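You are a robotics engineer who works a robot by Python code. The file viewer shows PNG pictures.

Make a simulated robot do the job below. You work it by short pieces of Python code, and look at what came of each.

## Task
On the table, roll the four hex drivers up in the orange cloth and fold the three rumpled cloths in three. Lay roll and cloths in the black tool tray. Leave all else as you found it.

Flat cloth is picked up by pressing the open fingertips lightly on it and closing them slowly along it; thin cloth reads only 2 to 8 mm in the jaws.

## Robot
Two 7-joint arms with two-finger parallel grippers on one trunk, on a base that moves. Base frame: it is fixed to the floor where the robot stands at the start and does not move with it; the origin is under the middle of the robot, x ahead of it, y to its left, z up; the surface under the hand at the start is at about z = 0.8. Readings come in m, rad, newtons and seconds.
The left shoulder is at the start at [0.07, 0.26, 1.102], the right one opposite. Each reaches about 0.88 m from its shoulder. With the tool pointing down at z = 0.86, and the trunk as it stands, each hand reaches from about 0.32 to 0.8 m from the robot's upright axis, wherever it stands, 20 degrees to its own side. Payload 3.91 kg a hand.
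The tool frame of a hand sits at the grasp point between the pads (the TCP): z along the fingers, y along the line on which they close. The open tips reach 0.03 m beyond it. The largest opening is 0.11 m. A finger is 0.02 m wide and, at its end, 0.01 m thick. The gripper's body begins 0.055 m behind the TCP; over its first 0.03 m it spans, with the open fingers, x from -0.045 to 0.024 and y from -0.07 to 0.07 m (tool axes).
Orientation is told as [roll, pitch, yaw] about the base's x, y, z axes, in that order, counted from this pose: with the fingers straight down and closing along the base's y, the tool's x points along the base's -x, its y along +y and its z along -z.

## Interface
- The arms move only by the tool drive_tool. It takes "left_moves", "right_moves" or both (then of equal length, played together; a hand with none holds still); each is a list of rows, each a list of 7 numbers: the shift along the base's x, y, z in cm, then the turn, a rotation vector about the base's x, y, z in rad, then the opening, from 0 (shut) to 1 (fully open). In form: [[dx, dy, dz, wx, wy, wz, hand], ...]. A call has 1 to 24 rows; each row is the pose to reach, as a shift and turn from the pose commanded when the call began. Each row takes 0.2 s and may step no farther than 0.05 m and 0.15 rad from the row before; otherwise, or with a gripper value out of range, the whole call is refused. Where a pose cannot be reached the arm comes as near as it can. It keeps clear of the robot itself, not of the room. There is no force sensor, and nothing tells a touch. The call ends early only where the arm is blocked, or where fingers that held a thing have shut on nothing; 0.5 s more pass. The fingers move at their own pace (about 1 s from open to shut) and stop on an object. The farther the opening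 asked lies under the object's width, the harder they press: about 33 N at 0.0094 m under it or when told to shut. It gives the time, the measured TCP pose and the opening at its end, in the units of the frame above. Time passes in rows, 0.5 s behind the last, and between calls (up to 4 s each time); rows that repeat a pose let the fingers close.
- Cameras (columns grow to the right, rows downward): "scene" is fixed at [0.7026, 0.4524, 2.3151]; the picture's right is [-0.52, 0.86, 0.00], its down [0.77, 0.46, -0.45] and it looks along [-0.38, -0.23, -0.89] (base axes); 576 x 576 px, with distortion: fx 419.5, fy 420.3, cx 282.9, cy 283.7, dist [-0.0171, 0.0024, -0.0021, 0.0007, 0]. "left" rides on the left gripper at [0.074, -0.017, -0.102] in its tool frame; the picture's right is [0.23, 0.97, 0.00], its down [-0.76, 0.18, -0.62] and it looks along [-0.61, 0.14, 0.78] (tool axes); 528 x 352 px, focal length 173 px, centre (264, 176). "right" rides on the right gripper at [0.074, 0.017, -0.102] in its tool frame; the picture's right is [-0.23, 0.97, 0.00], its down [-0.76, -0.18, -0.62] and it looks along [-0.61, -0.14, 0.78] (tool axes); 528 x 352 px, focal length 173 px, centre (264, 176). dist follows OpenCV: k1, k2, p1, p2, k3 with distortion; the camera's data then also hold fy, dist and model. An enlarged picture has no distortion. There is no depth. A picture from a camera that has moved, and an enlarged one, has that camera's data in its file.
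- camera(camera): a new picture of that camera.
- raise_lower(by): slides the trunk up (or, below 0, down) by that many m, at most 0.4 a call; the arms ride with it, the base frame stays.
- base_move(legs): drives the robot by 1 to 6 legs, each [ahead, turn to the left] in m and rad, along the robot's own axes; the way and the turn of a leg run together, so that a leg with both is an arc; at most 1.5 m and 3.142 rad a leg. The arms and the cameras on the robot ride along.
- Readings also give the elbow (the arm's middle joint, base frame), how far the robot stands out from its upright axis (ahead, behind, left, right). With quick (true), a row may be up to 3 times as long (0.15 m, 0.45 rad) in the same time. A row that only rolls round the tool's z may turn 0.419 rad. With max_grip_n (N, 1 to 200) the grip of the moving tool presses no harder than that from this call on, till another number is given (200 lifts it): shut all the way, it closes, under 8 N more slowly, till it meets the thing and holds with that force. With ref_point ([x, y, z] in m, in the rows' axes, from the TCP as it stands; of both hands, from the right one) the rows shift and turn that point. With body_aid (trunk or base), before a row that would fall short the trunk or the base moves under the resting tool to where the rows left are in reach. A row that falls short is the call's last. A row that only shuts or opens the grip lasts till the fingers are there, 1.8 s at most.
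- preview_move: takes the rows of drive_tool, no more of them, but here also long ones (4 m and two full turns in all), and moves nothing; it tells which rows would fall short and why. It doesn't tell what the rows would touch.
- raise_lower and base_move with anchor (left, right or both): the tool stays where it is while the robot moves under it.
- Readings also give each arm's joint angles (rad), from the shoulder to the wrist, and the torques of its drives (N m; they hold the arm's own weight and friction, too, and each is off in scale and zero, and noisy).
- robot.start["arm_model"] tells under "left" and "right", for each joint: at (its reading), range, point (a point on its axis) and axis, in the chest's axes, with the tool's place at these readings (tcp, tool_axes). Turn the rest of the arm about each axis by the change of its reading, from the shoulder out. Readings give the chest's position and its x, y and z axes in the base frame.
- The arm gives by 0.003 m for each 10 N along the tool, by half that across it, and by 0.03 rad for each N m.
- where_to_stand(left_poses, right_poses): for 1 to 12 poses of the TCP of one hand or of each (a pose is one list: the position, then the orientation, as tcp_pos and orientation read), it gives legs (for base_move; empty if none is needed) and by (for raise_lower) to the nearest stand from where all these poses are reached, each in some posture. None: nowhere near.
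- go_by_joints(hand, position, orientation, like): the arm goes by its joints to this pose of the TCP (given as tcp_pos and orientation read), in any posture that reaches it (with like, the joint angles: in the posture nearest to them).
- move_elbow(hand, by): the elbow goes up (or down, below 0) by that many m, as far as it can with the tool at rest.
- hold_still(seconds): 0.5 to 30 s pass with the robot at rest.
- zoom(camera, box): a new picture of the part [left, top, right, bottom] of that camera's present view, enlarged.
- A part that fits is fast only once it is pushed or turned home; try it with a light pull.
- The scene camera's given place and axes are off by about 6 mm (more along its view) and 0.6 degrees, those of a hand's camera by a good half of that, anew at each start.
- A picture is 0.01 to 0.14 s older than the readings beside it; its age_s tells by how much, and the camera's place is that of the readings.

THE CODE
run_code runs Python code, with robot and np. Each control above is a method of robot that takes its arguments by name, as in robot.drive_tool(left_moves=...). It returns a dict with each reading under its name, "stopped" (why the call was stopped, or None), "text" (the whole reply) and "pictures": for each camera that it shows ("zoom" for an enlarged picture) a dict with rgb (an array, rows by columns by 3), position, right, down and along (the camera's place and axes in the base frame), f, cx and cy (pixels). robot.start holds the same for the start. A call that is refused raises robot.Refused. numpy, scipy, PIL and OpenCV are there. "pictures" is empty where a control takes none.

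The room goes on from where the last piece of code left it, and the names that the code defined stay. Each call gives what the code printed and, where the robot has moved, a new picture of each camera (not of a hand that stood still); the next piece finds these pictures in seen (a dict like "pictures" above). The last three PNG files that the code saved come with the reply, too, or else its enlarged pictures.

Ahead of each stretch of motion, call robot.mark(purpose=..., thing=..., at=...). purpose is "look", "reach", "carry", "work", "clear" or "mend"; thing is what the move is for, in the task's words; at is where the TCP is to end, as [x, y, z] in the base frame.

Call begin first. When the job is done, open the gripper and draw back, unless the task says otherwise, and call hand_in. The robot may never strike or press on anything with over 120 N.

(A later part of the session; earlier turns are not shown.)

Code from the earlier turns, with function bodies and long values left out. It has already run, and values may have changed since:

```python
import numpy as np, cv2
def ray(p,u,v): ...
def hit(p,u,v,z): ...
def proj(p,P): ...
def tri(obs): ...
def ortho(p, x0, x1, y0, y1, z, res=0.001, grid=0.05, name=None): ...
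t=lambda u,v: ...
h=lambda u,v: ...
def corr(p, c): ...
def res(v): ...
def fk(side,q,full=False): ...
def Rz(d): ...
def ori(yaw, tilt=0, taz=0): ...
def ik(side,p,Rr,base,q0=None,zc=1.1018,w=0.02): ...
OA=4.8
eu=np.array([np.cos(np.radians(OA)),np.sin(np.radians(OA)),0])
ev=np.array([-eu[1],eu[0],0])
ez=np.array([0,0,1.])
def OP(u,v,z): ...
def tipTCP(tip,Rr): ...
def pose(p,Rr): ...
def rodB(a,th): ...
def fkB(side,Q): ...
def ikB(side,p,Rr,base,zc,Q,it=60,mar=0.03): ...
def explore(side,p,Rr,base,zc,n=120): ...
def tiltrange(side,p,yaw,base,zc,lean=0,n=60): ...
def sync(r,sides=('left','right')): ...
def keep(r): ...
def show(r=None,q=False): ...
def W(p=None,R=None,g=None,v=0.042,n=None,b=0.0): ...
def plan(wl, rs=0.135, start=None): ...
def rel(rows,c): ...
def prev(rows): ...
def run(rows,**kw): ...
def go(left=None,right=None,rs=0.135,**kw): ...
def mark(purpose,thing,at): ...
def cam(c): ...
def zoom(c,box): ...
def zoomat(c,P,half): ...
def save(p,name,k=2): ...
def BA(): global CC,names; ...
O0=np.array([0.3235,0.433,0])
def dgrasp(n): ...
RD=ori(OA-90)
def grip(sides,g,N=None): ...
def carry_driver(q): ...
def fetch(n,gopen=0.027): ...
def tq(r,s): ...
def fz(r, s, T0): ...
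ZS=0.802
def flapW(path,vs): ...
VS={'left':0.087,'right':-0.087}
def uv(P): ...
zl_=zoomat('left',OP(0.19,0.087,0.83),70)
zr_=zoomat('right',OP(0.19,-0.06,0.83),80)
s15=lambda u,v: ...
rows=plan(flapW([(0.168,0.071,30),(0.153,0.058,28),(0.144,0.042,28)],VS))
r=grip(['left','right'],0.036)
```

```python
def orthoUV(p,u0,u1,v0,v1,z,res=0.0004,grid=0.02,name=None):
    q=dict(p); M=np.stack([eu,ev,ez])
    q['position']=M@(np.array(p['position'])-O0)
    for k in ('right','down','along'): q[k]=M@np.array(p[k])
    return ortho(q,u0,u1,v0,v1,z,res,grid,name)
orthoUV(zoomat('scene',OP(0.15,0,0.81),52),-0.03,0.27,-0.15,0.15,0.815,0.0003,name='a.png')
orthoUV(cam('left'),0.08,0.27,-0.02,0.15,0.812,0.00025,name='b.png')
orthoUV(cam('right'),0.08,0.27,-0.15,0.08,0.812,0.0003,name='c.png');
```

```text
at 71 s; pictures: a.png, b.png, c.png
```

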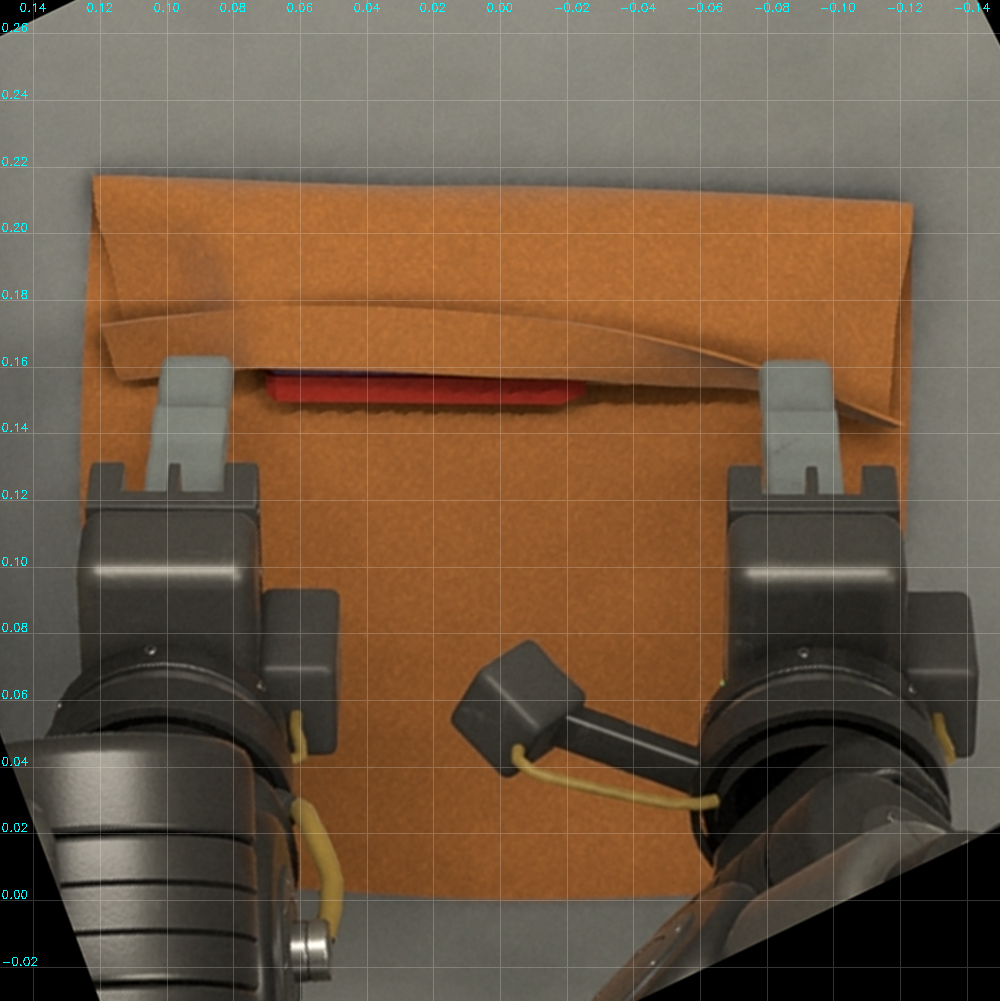

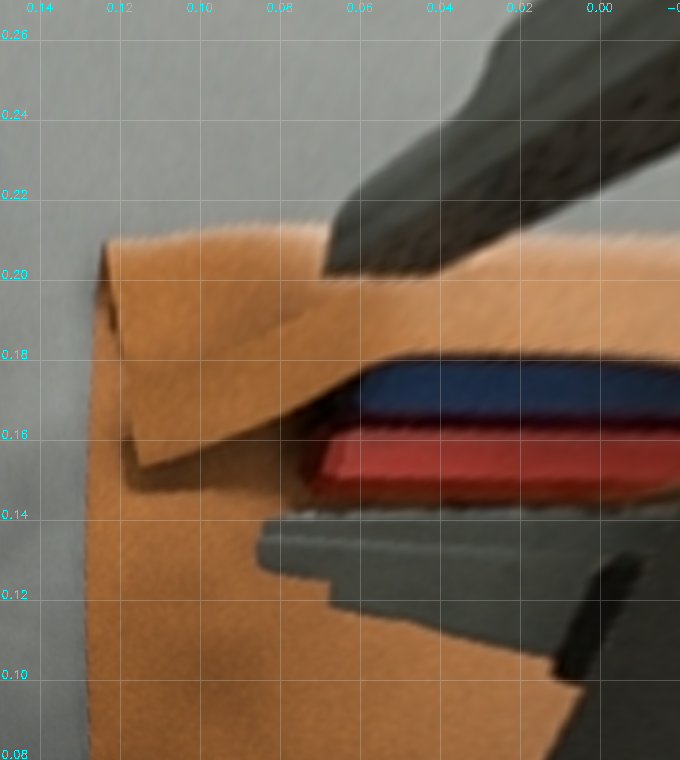

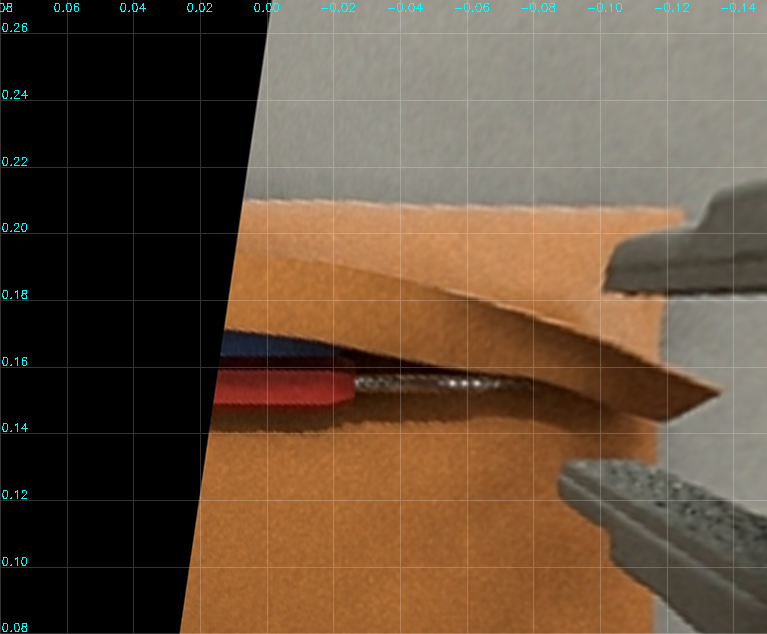

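```python
def curve3(camA,ptsA,zA,camB,ptsB,zB,toW=None):
    # two polylines given as (u,v) on ortho planes zA,zB -> 3D points along curve A
    toW=toW or (lambda a,z:OP(a[0],a[1],z))
    oa=np.array(camA['position']); ob=np.array(camB['position']); out=[]
    PB=np.array([toW(b,zB) for b in ptsB]); PB=np.concatenate([np.linspace(PB[i],PB[i+1],40) for i in range(len(PB)-1)])
    for a in ptsA:
        P=toW(a,zA); best=None
        for z in np.arange(0.8,0.87,0.0005):
            X=oa+(P-oa)*(z-oa[2])/(zA-oa[2]); Y=ob+(X-ob)*(zB-ob[2])/(z-ob[2]); d=np.linalg.norm(PB-Y,axis=1).min()
            if best is None or d<best[0]: best=(d,X)
        out.append((uv(best[1]),round(best[0],4)))
    return out
sc=cam('scene'); rc=cam('right'); lc=cam('left')
edgeS=[(0.1725,0.119),(0.177,0.085),(0.1785,0.04),(0.177,0.0),(0.171,-0.04),(0.160,-0.078),(0.150,-0.10),(0.142,-0.121)]
edgeR=[(0.1935,0.008),(0.190,-0.02),(0.181,-0.06),(0.166,-0.10),(0.152,-0.136)]
for x in curve3(rc,edgeR,0.812,sc,edgeS,0.815): print('edge',x)
foldS=[(0.156,0.115),(0.159,0.08),(0.159,0.04),(0.157,0),(0.155,-0.04),(0.153,-0.075),(0.145,-0.117)]
foldR=[(0.171,0.012),(0.167,-0.02),(0.159,-0.06),(0.15,-0.10),(0.144,-0.118)]
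for x in curve3(rc,foldR,0.812,sc,foldS,0.815): print('fold',x)
foldL=[(0.1535,0.115),(0.166,0.08),(0.177,0.06),(0.182,0.04),(0.18,-0.015)]
for x in curve3(lc,foldL,0.812,sc,foldS,0.815): print('foldL',x)
print(uv(rc['position']),uv(lc['position']))
```

```text
edge (array([0.1796, 0.0053, 0.0325]), np.float64(0.0004))
edge (array([ 0.1769, -0.0188,  0.032 ]), np.float64(0.0004))
edge (array([ 0.1695, -0.0533,  0.0315]), np.float64(0.0003))
edge (array([ 0.1572, -0.0887,  0.03  ]), np.float64(0.0003))
edge (array([ 0.1448, -0.1198,  0.0305]), np.float64(0.0))
fold (array([0.1604, 0.0087, 0.0325]), np.float64(0.0003))
fold (array([ 0.1585, -0.0189,  0.029 ]), np.float64(0.0005))
fold (array([ 0.155 , -0.0569,  0.02  ]), np.float64(0.0001))
fold (array([ 0.1486, -0.0977,  0.014 ]), np.float64(0.0003))
fold (array([ 0.1438, -0.1177,  0.0105]), np.float64(0.0009))
foldL (array([0.1554, 0.114 , 0.007 ]), np.float64(0.0003))
foldL (array([0.1592, 0.0856, 0.0195]), np.float64(0.0003))
foldL (array([0.1612, 0.0747, 0.03  ]), np.float64(0.0004))
foldL (array([0.1621, 0.0612, 0.034 ]), np.float64(0.0003))
foldL (array([0.1609, 0.0151, 0.0335]), np.float64(0.0001))
[ 0.0965 -0.0112  0.1675] [0.068  0.1615 0.1477]
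at 71 s; pictures: none, as the robot has not moved
```

```python
def farW(u,v,z,tl,g,vv=0.02,b=0):
    # pose that puts the inner tip edge of the far finger at (u,v,z)
    Rr=ori(OA-90,tl,OA); c=np.cos(np.radians(tl))*eu+np.sin(np.radians(tl))*ez
    return W(tipTCP(OP(u,v,ZS+z)-c*g/2,Rr),Rr,g,v=vv,b=b)
rows=plan({'right':[farW(0.168,-0.103,0.046,12,0.03),farW(0.164,-0.104,0.021,5,0.03),farW(0.14,-0.103,0.016,3,0.03,0.015),farW(0.122,-0.10,0.014,2,0.03)]})
prev(rows)
mark('mend','orange cloth',rows['right'][-1][0])
r=run(rows); show(r)
orthoUV(zoomat('scene',OP(0.15,0,0.81),52),0.05,0.25,-0.15,0.15,0.815,0.0003,name='a.png')
save(zoomat('left',OP(0.16,0.06,0.82),70),'b.png',1.5); save(zoomat('right',OP(0.16,-0.05,0.83),90),'c.png',1.5)
```

```text
rows 8 | every row is in reach
t 72.9 stopped None
  left [0.4465 0.5319 0.8698] [ 28.2   0.  -85.2] gap 0.0361 q [ 1.57  0.6  -2.11  2.35 -1.13 -0.86  1.49] el [0.358, 0.743, 1.2061]
  right [0.4378 0.343  0.8456] [  2.    0.  -85.1] gap 0.0292 q [ 1.57 -0.2  -1.99  1.77 -1.18 -0.11 -1.03] el [0.541, 0.161, 1.208]
at 73 s; pictures: scene, right, a.png, b.png, c.png
```

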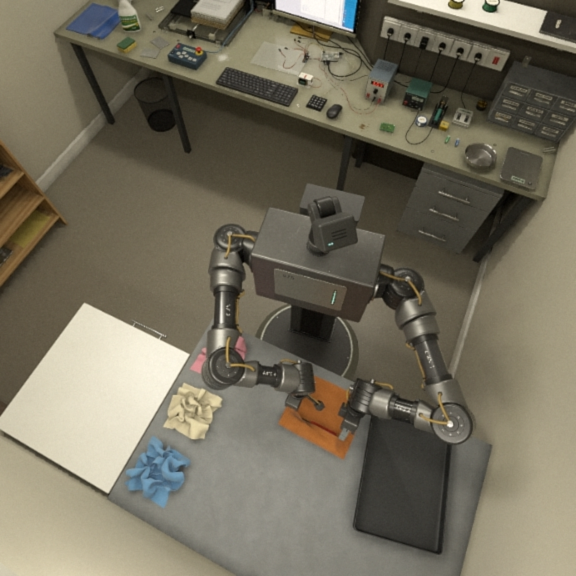

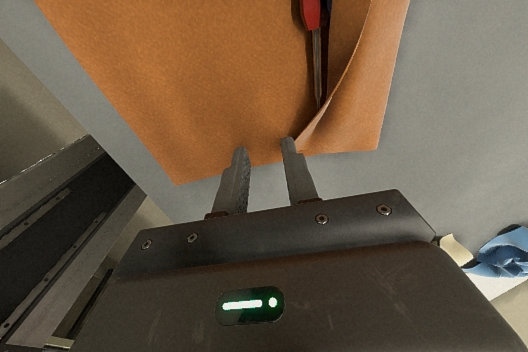

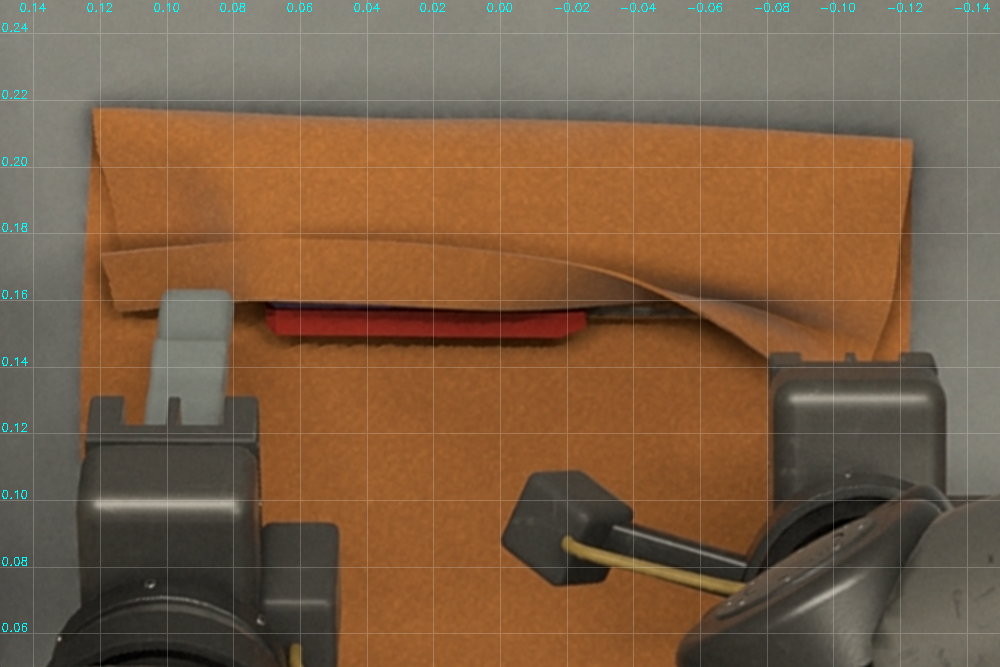

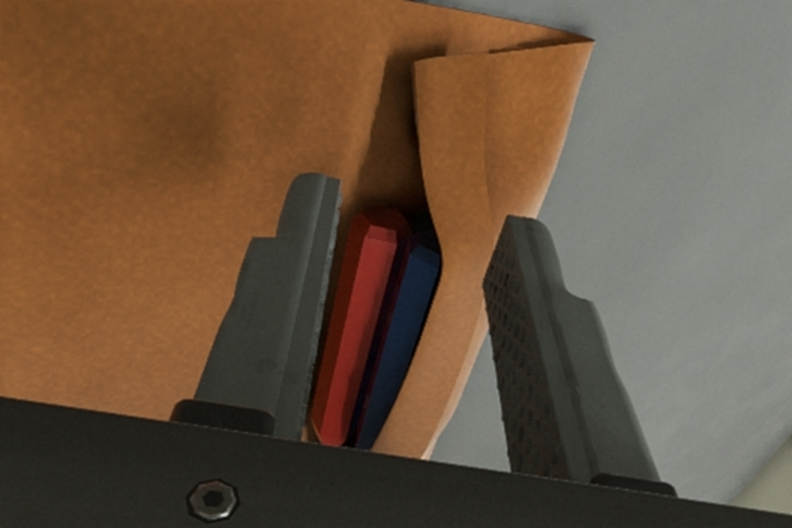

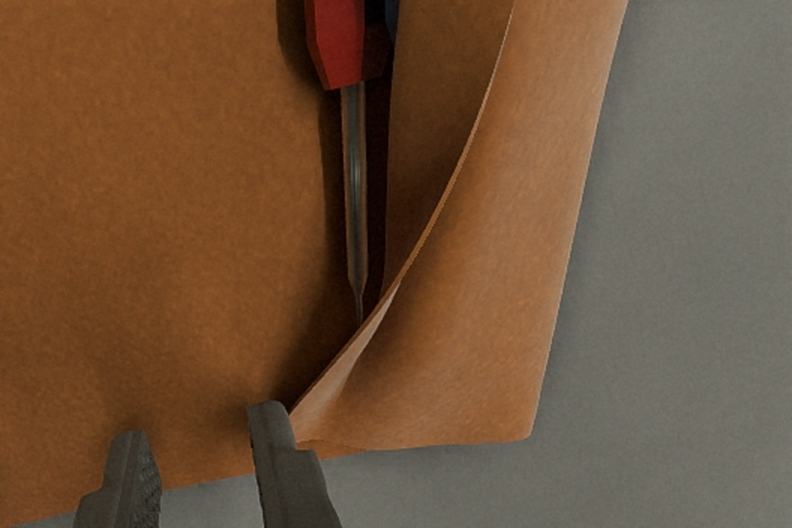

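```python
def farY(u,v,z,dy,g=0.03,vv=0.025):
    Rr=ori(OA-90+dy); c=Rz(dy).apply(eu)
    return W(tipTCP(OP(u,v,ZS+z)-c*g/2,Rr),Rr,g,v=vv)
pr=OP(0.02,-0.15,0.885)
rows=plan({'left':[farW(0.165,0.07,0.06,20,0.03,0.03),farY(0.172,-0.056,0.05,-18,vv=0.035),farY(0.169,-0.058,0.029,-18,vv=0.012)],
           'right':[W(OP(0.07,-0.125,0.875),v=0.03),W(pr,RD),W()]})
prev(rows)
mark('mend','orange cloth',rows['left'][-1][0])
r=run(rows); show(r)
orthoUV(zoomat('scene',OP(0.15,0,0.81),52),0.05,0.25,-0.15,0.15,0.815,0.0003,name='a.png')
save(zoomat('left',OP(0.16,-0.03,0.83),80),'b.png',1.5)
```

```text
rows 8 | every row is in reach
t 74.9 stopped None
  left [0.4832 0.3938 0.8602] [  -0.1   -0.2 -103.3] gap 0.0301 q [ 1.59  0.17 -1.99  1.89 -1.17 -0.1   1.21] el [0.444, 0.605, 1.221]
  right [0.3577 0.2858 0.8849] [  0.2  -0.1 -85.1] gap 0.0292 q [ 1.61 -0.21 -1.92  2.16 -1.26 -0.17 -0.65] el [0.54, 0.164, 1.228]
at 75 s; pictures: scene, right, left, a.png, b.png
```

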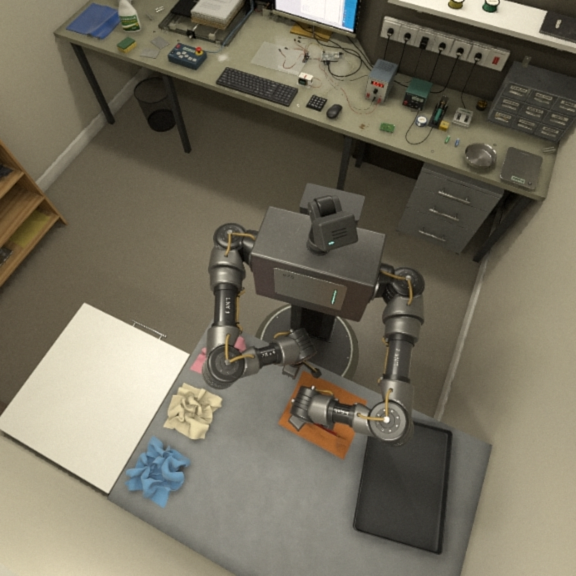

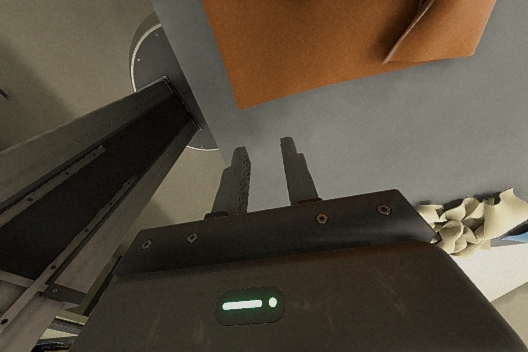

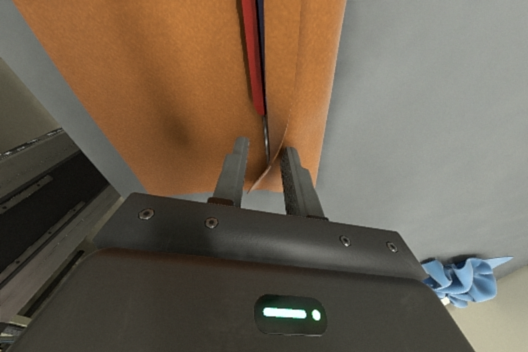

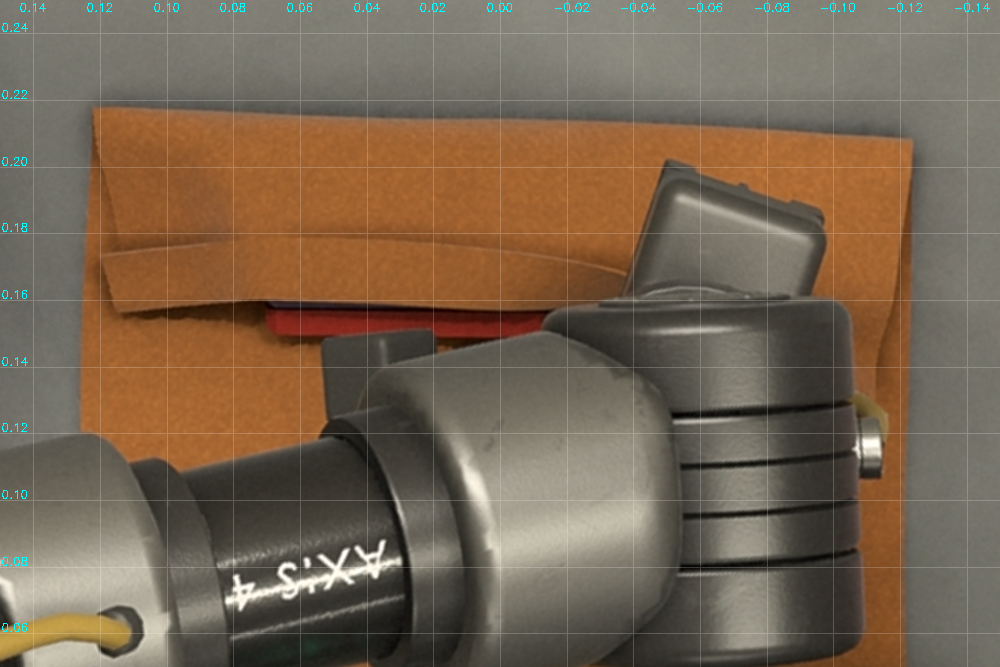

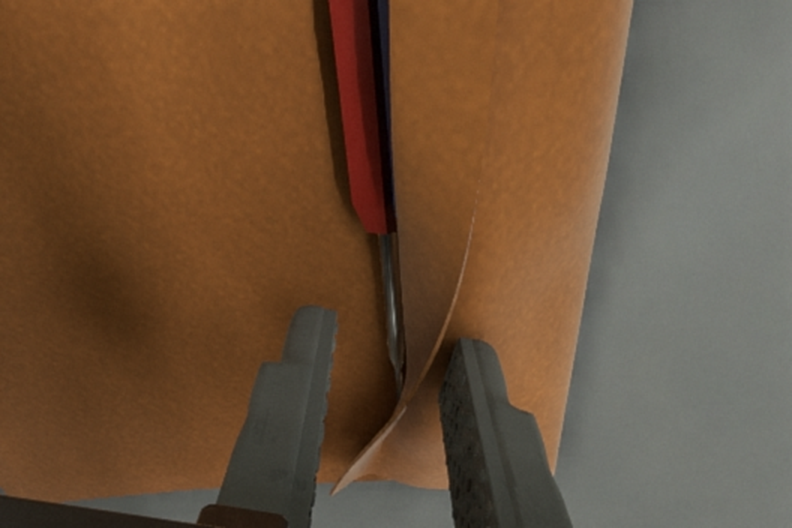

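```python
rows=plan({'left':[farY(0.154,-0.057,0.030,-18,vv=0.016),farY(0.150,-0.038,0.0355,-18),farY(0.151,0.02,0.037,-18,vv=0.02)]})
mark('mend','orange cloth',rows['left'][-1][0])
r=run(rows); show(r)
save(zoomat('left',OP(0.16,0.03,0.83),90),'b.png',1.5)
save(zoomat('right',OP(0.16,-0.1,0.82),70),'c.png',1.5)
```

```text
t 76.5 stopped None
  left [0.4589 0.4705 0.8689] [   0.    -0.3 -103.4] gap 0.0301 q [ 1.61  0.39 -2.01  2.03 -1.17 -0.14  1.13] el [0.408, 0.68, 1.229]
  right [0.357  0.2856 0.8848] [  0.1  -0.1 -85.1] gap 0.0292 q [ 1.6  -0.21 -1.92  2.16 -1.26 -0.17 -0.65] el [0.54, 0.164, 1.228]
at 76 s; pictures: scene, left, b.png, c.png
```

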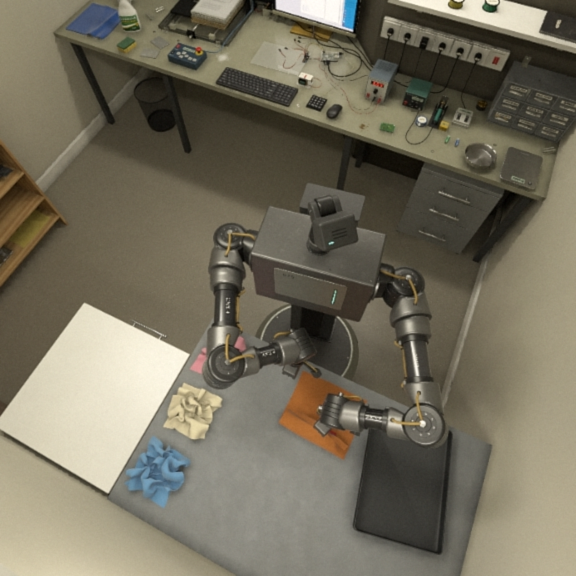

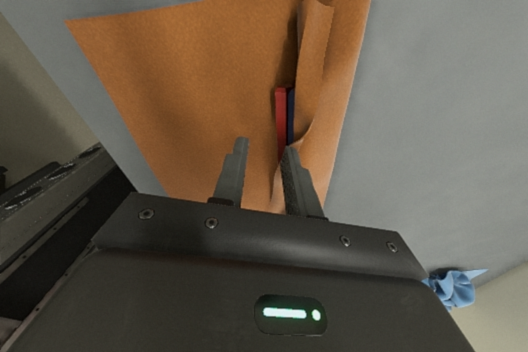

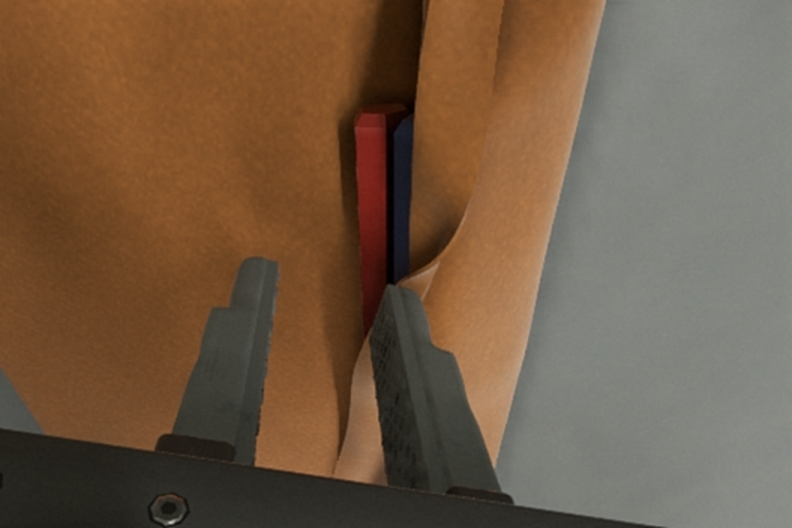

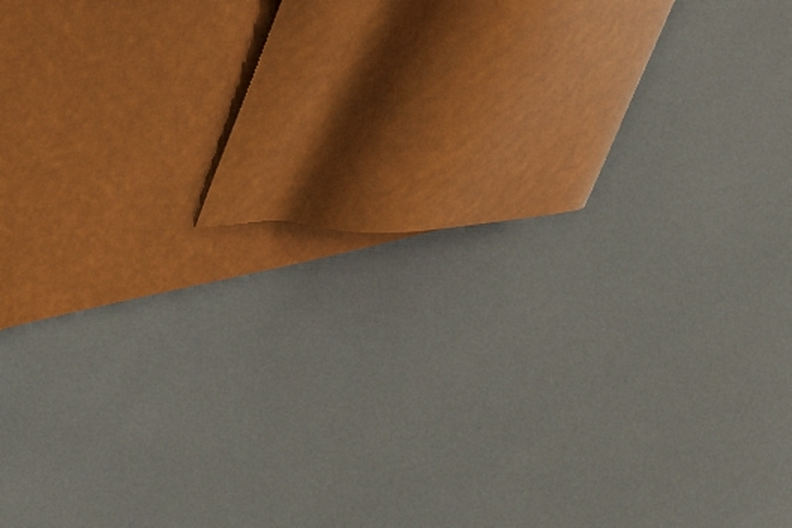

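```python
rows=plan({'left':[farY(0.151,0.078,0.037,-18,vv=0.02),farY(0.150,0.099,0.024,-16),farY(0.146,0.116,0.016,-12),farY(0.128,0.118,0.013,-6),farY(0.09,0.11,0.035,0,vv=0.03)]})
mark('mend','orange cloth',rows['left'][-1][0])
r=run(rows); show(r)
save(zoomat('left',OP(0.16,0.06,0.82),90),'b.png',1.5)
orthoUV(zoomat('scene',OP(0.12,0,0.81),52),-0.03,0.25,-0.15,0.15,0.815,0.0003,name='a.png');
```

```text
t 78.5 stopped None
  left [0.3899 0.5503 0.8668] [  0.2   0.  -85.2] gap 0.0301 q [ 1.62  0.66 -2.08  2.25 -1.16 -0.26  1.36] el [0.342, 0.758, 1.229]
  right [0.3566 0.2855 0.8846] [  0.1  -0.1 -85.1] gap 0.0292 q [ 1.6  -0.21 -1.92  2.16 -1.26 -0.17 -0.65] el [0.54, 0.164, 1.228]
at 78 s; pictures: scene, left, b.png, a.png
```

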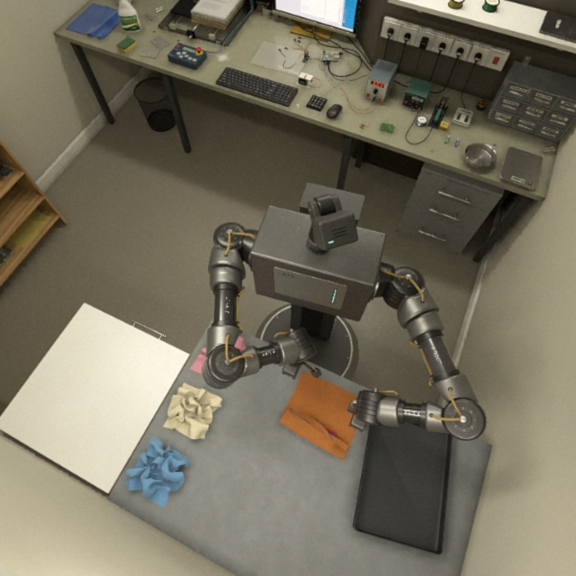

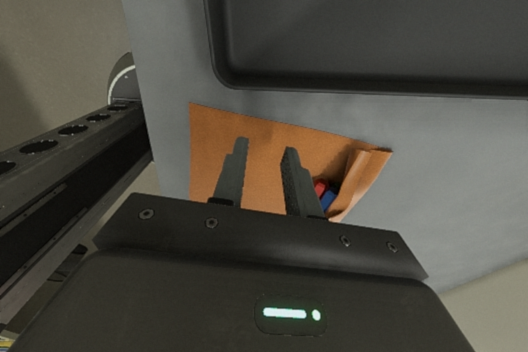

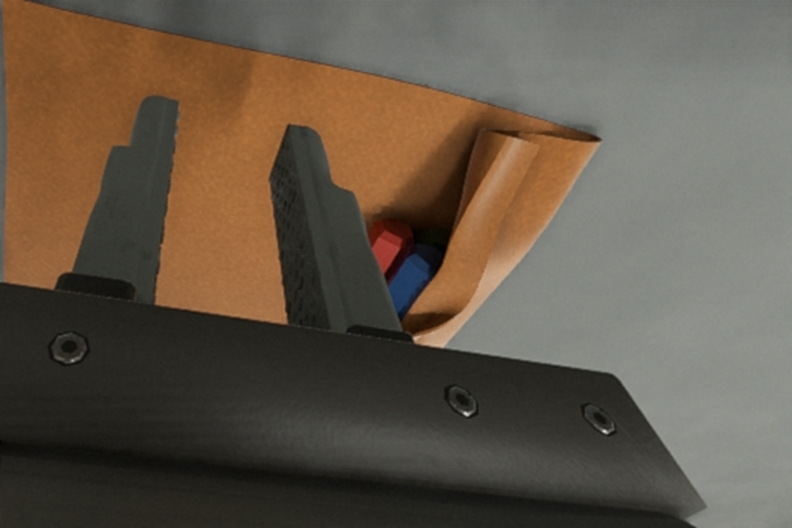

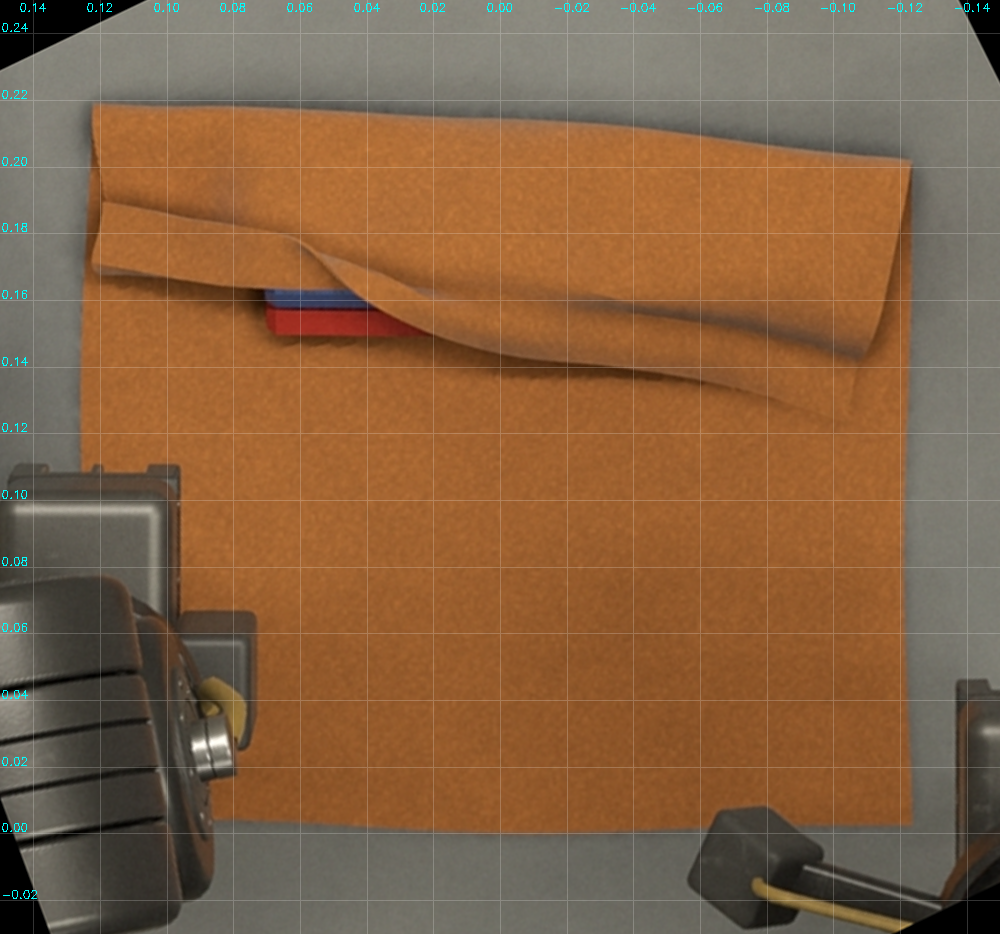

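```python
rows=plan({'left':[farY(0.15,0.05,0.062,-12,vv=0.04),farY(0.175,0.028,0.056,-18,vv=0.035),farY(0.173,0.029,0.0365,-18),farY(0.164,0.045,0.036,-18),farY(0.163,0.072,0.036,-18,vv=0.015)]})
mark('mend','orange cloth',rows['left'][-1][0])
r=run(rows); show(r)
save(zoomat('left',OP(0.165,0.08,0.83),80),'b.png',1.5)
```

```text
t 80.7 stopped None
  left [0.4668 0.5231 0.8674] [  -0.1   -0.1 -103. ] gap 0.0301 q [ 1.64  0.51 -2.05  1.99 -1.13 -0.12  0.97] el [0.382, 0.716, 1.236]
  right [0.3569 0.2857 0.8848] [  0.2  -0.1 -85.1] gap 0.0292 q [ 1.6  -0.21 -1.92  2.16 -1.26 -0.17 -0.65] el [0.54, 0.164, 1.228]
at 81 s; pictures: scene, left, b.png
```

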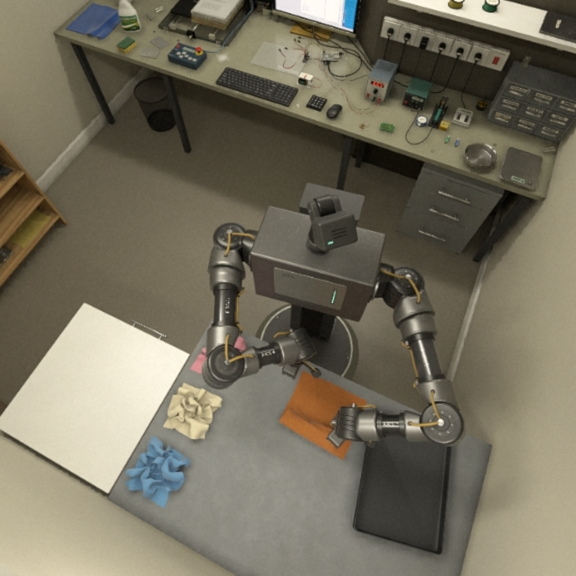

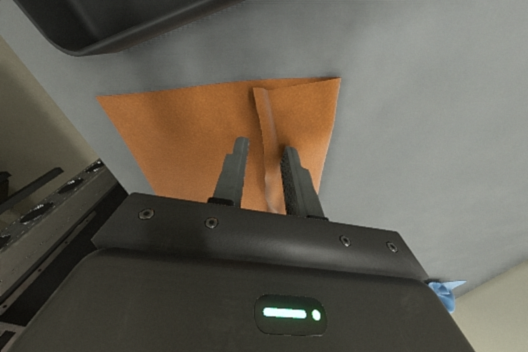

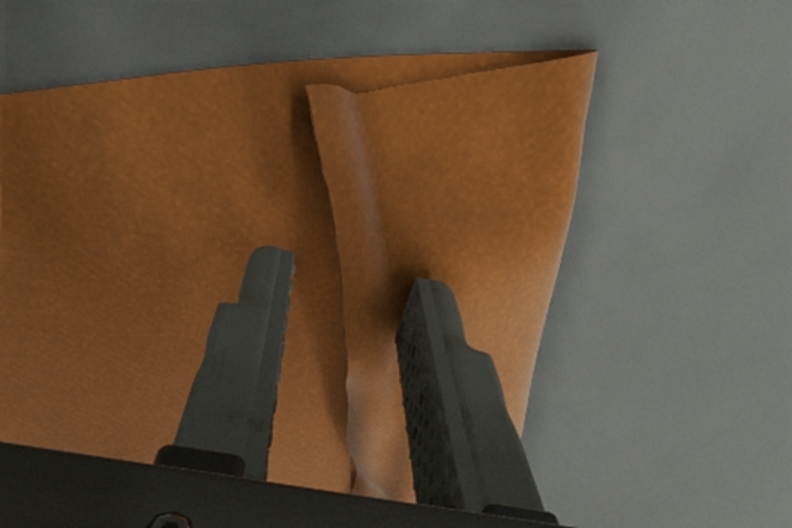

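```python
zs_=zoomat('scene',OP(0.12,0,0.81),52); orthoUV(zs_,0.08,0.25,-0.15,0.15,0.815,0.0003,name='a.png')
lc=cam('left'); rc=cam('right')
orthoUV(lc,0.08,0.25,-0.05,0.15,0.815,0.0003,name='b.png'); orthoUV(rc,0.08,0.25,-0.15,0.0,0.815,0.0003,name='c.png');
print(uv(lc['position']),uv(rc['position']))
```

```text
[0.1563 0.1525 0.1652] [ 0.0373 -0.0741  0.1864]
at 81 s; pictures: a.png, b.png, c.png
```

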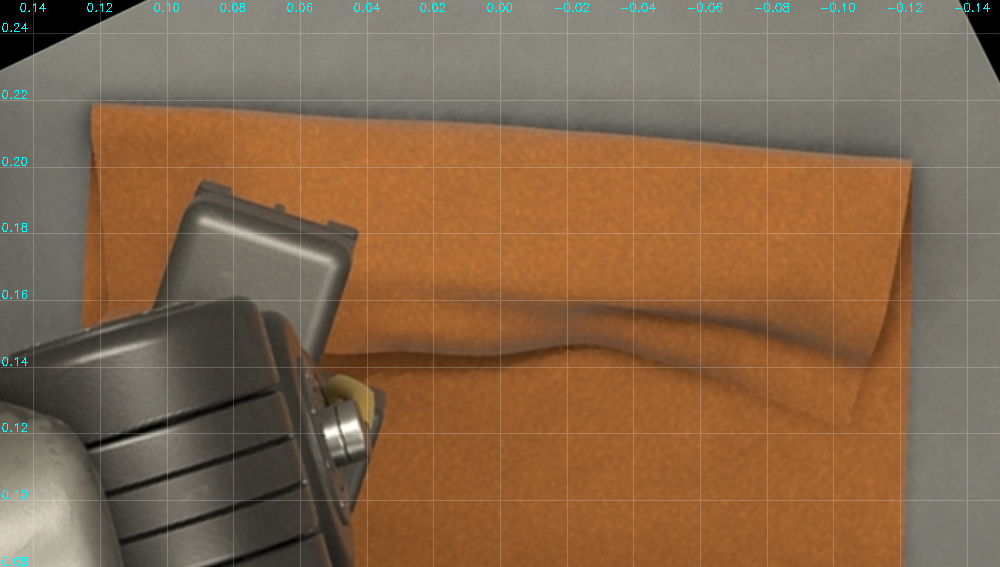

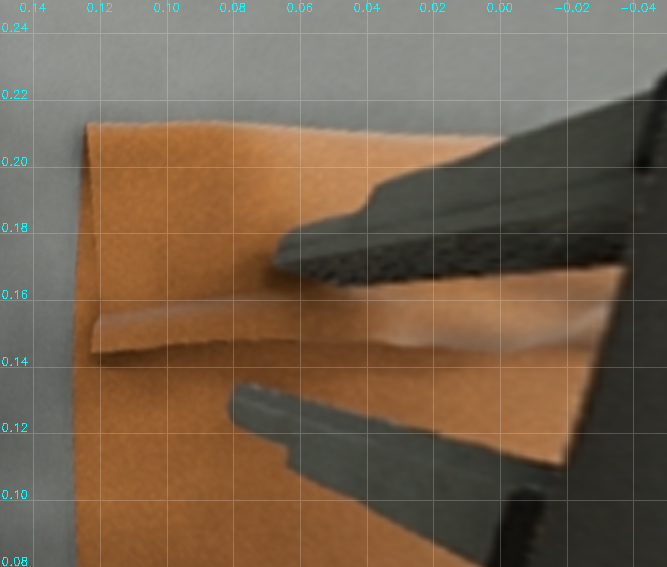

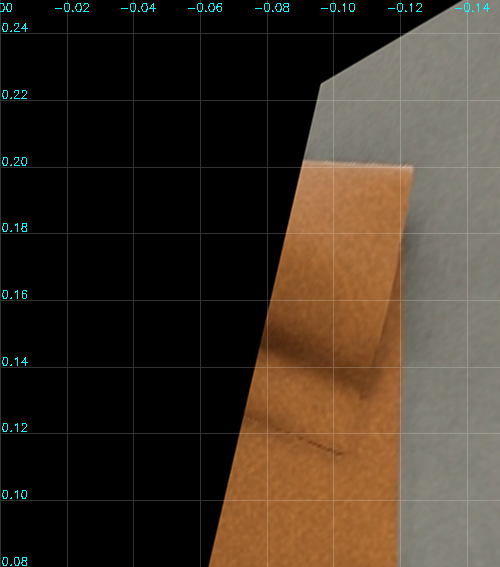

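```python
gl=OP(0.0205,0.083,0.8297); gr=OP(0.0185,-0.083,0.8297)
rows=plan({'left':[farY(0.15,0.055,0.0355,-12),farY(0.134,0.045,0.018,-6),W(OP(0.08,0.06,0.86),RD,0.026,v=0.03,b=0.005),W(gl+[0,0,0.02],v=0.035),W(gl+[0,0,0.005]),W(gl)],
           'right':[W(),W(),W(OP(0.02,-0.12,0.872),RD,0.026),W(gr+[0,0,0.02]),W(gr+[0,0,0.005]),W(gr)]})
prev(rows)
mark('reach','orange cloth',gl)
r=run(rows); show(r)
save(zoomat('left',gl-[0,0,0.03],55),'a.png',1.5); save(zoomat('right',gr-[0,0,0.03],55),'b.png',1.5)
orthoUV(zoomat('scene',OP(0.12,0,0.81),52),0.05,0.25,-0.15,0.15,0.815,0.0003,name='c.png');
```

```text
rows 9 | every row is in reach
t 83.3 stopped None
  left [0.3374 0.5184 0.8315] [  0.    0.1 -85.3] gap 0.0257 q [ 1.49  0.58 -2.12  2.36 -1.17 -0.46  1.55] el [0.362, 0.736, 1.185]
  right [0.3498 0.3523 0.8314] [ -0.1   0.1 -85.1] gap 0.0262 q [ 1.48 -0.34 -2.    1.83 -1.21 -0.18 -0.83] el [0.509, 0.204, 1.184]
at 83 s; pictures: scene, right, left, a.png, b.png, c.png
```

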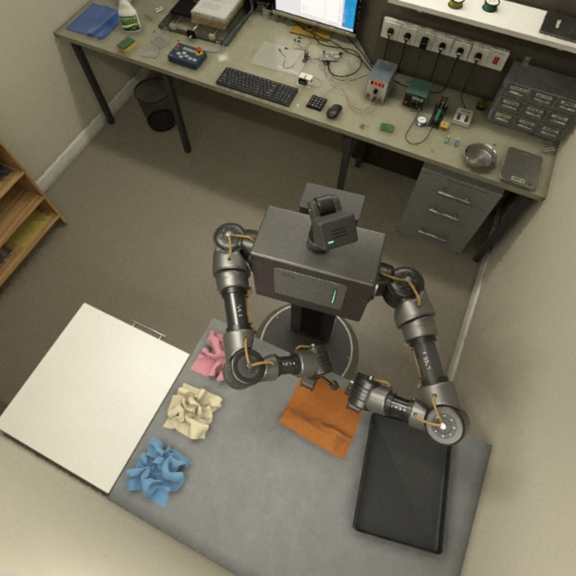

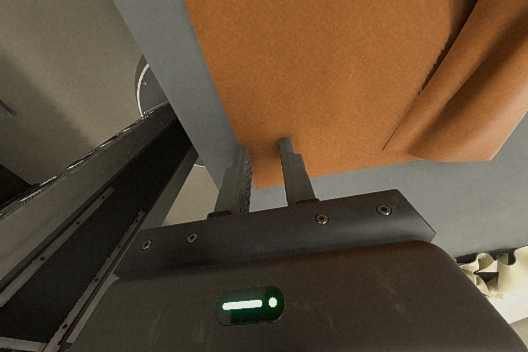

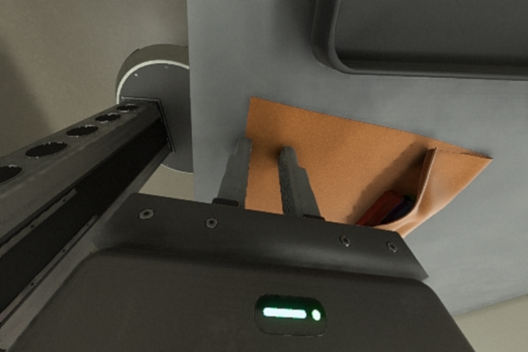

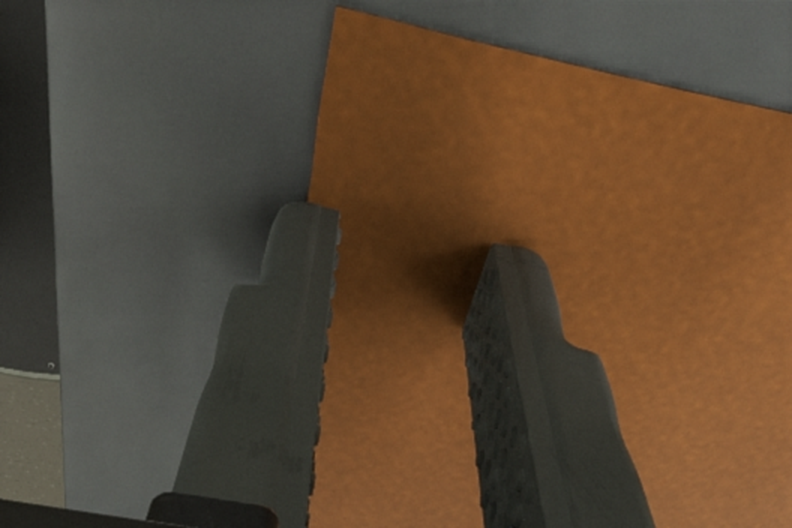

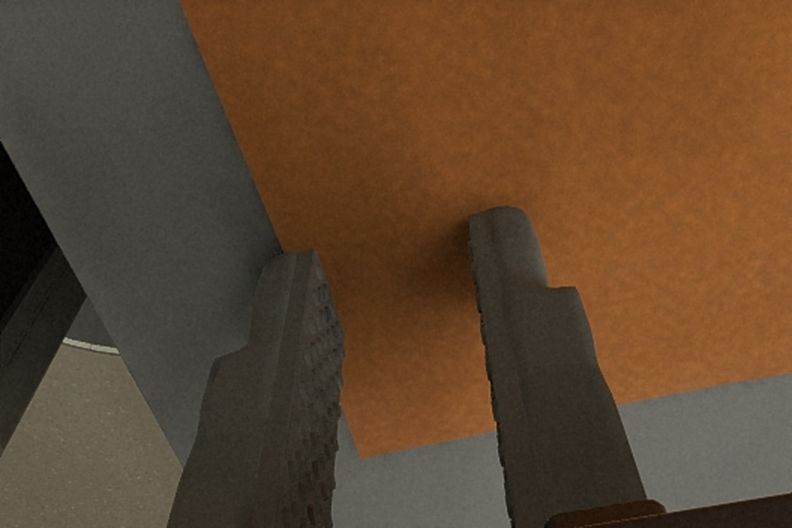

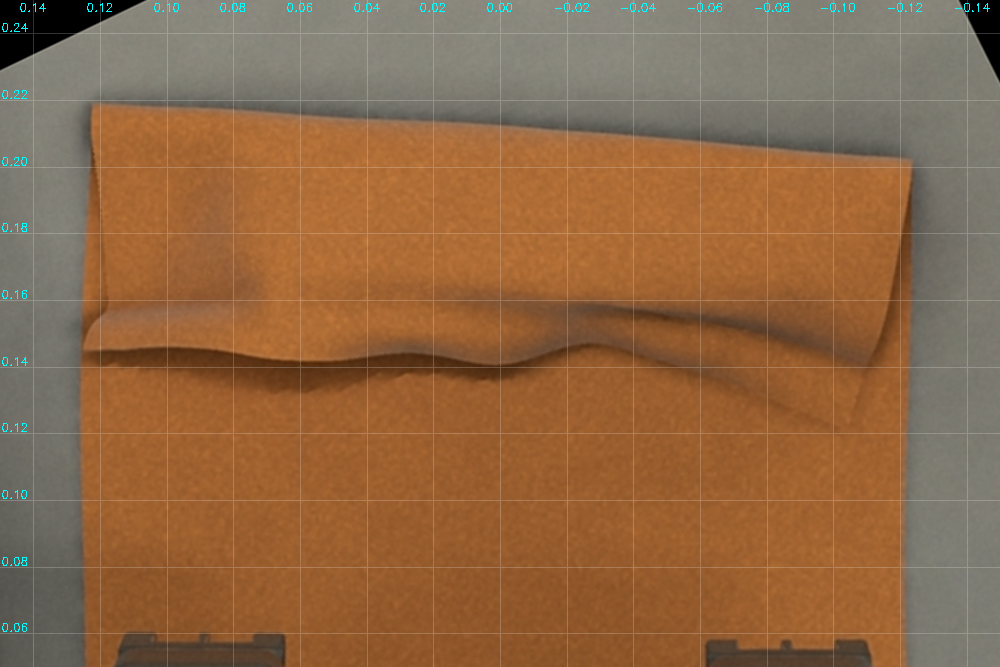

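```python
mark('work','orange cloth',gl+0.009*eu)
r=go(left=[W(gl+0.009*eu,g=0.0,n=4)],right=[W(gr+0.009*eu,g=0.0,n=4)],max_grip_n=20); show(r)
assert min(r['left_finger_gap'],r['right_finger_gap'])>0.001
VS={'left':0.083,'right':-0.083}
def flapW(path,vs,v=0.04):
    out={}
    for s,vv in vs.items():
        out[s]=[]
        for u,z,tl in path:
            Rr=ori(OA-90,tl,OA); out[s].append(W(tipTCP(OP(u,vv,ZS+z),Rr),Rr,v=v))
    return out
rows=plan(flapW([(0.031,0.012,0),(0.036,0.035,0),(0.052,0.066,0),(0.08,0.096,0),(0.112,0.114,0),(0.14,0.12,0)],VS,0.045))
prev(rows)
mark('work','orange cloth',rows['left'][-1][0])
r=run(rows); show(r)
save(zoomat('left',OP(0.16,0.07,0.83),60),'a.png',1.5); save(zoomat('right',OP(0.16,-0.05,0.83),70),'b.png',1.5)
save(zoomat('scene',OP(0.17,0,0.81),48),'c.png',1.3)
```

```text
t 84.6 stopped None
  left [0.3448 0.519  0.8315] [ -0.5   0.  -85.2] gap 0.0022 q [ 1.5   0.58 -2.11  2.33 -1.17 -0.42  1.52] el [0.361, 0.737, 1.187]
  right [0.3571 0.3538 0.8314] [ -0.3  -0.2 -85.1] gap 0.0022 q [ 1.49 -0.33 -1.99  1.81 -1.2  -0.16 -0.86] el [0.512, 0.201, 1.185]
rows 6 | every row is in reach
t 86.3 stopped None
  left [0.4575 0.5284 0.9519] [ -0.1   0.  -85.3] gap 0.0022 q [ 1.83  0.56 -1.99  2.13 -1.22  0.04  1.38] el [0.363, 0.728, 1.299]
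  right [0.4715 0.3629 0.9521] [ -0.3   0.  -85.2] gap 0.0022 q [ 1.8  -0.17 -1.88  1.73 -1.19  0.17 -1.09] el [0.539, 0.15, 1.299]
at 87 s; pictures: scene, right, left, a.png, b.png, c.png
```

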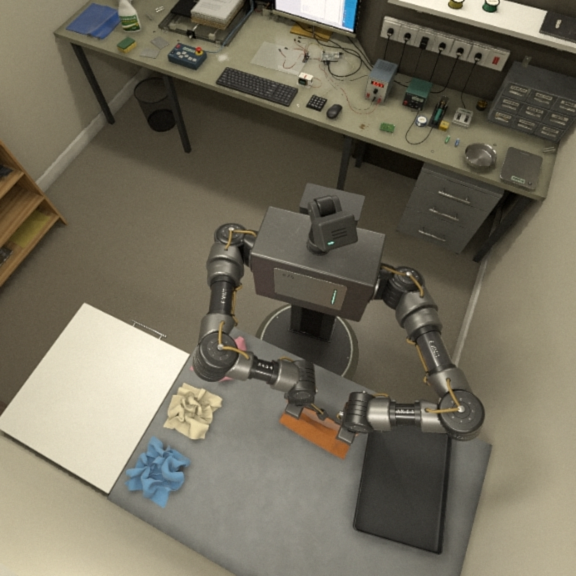

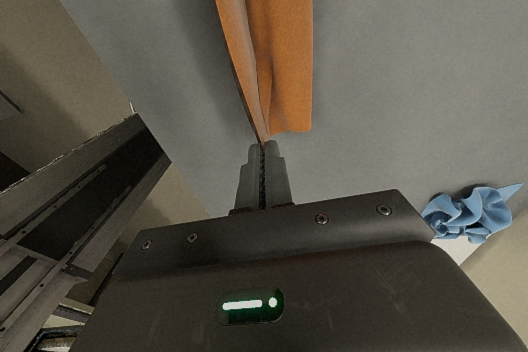

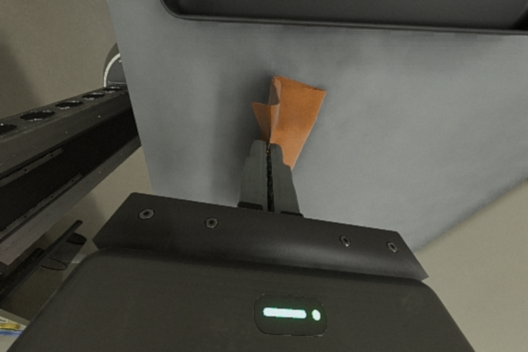

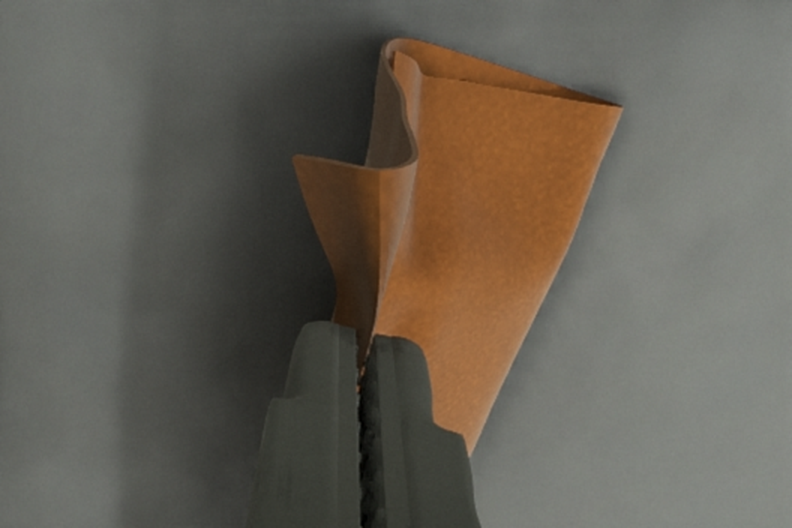

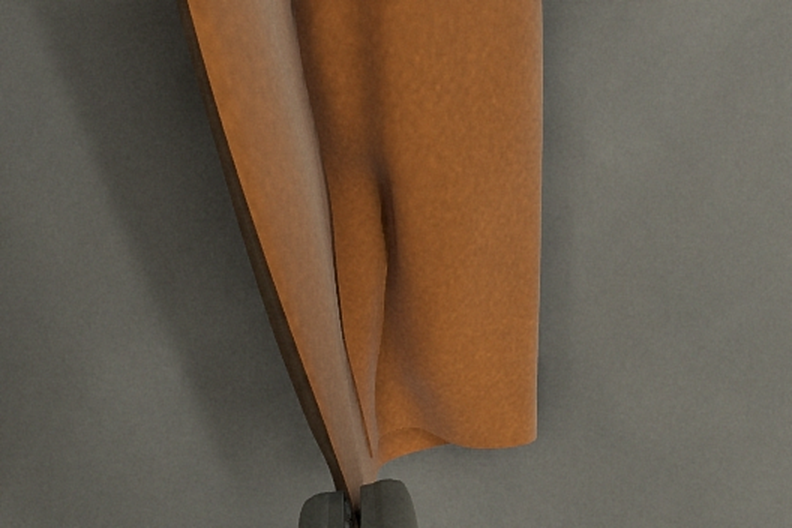

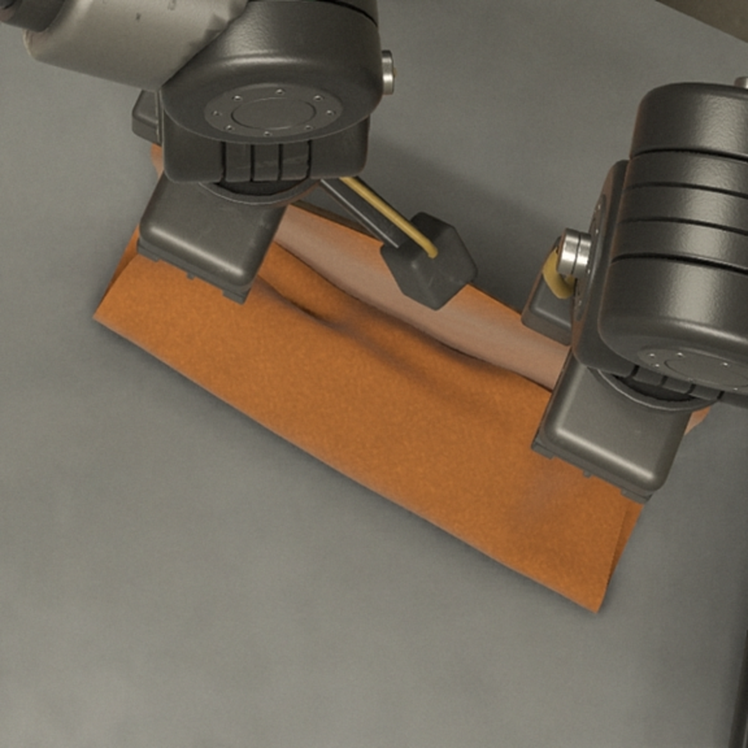

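```python
rows=plan(flapW([(0.172,0.118,0),(0.205,0.105,-2),(0.232,0.078,-5),(0.245,0.048,-7),(0.244,0.022,-8),(0.239,0.008,-8)],VS,0.045))
prev(rows)
mark('work','orange cloth',rows['left'][-1][0])
r=run(rows); show(r)
save(zoomat('left',OP(0.19,0.09,0.82),70),'a.png',1.5); save(zoomat('right',OP(0.2,-0.06,0.82),90),'b.png',1.5)
save(zoomat('scene',OP(0.19,0,0.81),48),'c.png',1.3)
```

```text
rows 6 | every row is in reach
t 88.5 stopped None
  left [0.5597 0.5372 0.8392] [ -7.9  -0.1 -85.2] gap 0.0022 q [ 1.59  0.31 -2.11  1.4  -1.13  0.22  0.94] el [0.422, 0.656, 1.217]
  right [0.5739 0.3718 0.8394] [ -8.1   0.  -85.2] gap 0.0022 q [ 1.56 -0.23 -2.14  1.1  -1.05  0.38 -1.59] el [0.537, 0.168, 1.207]
at 88 s; pictures: scene, right, left, a.png, b.png, c.png
```

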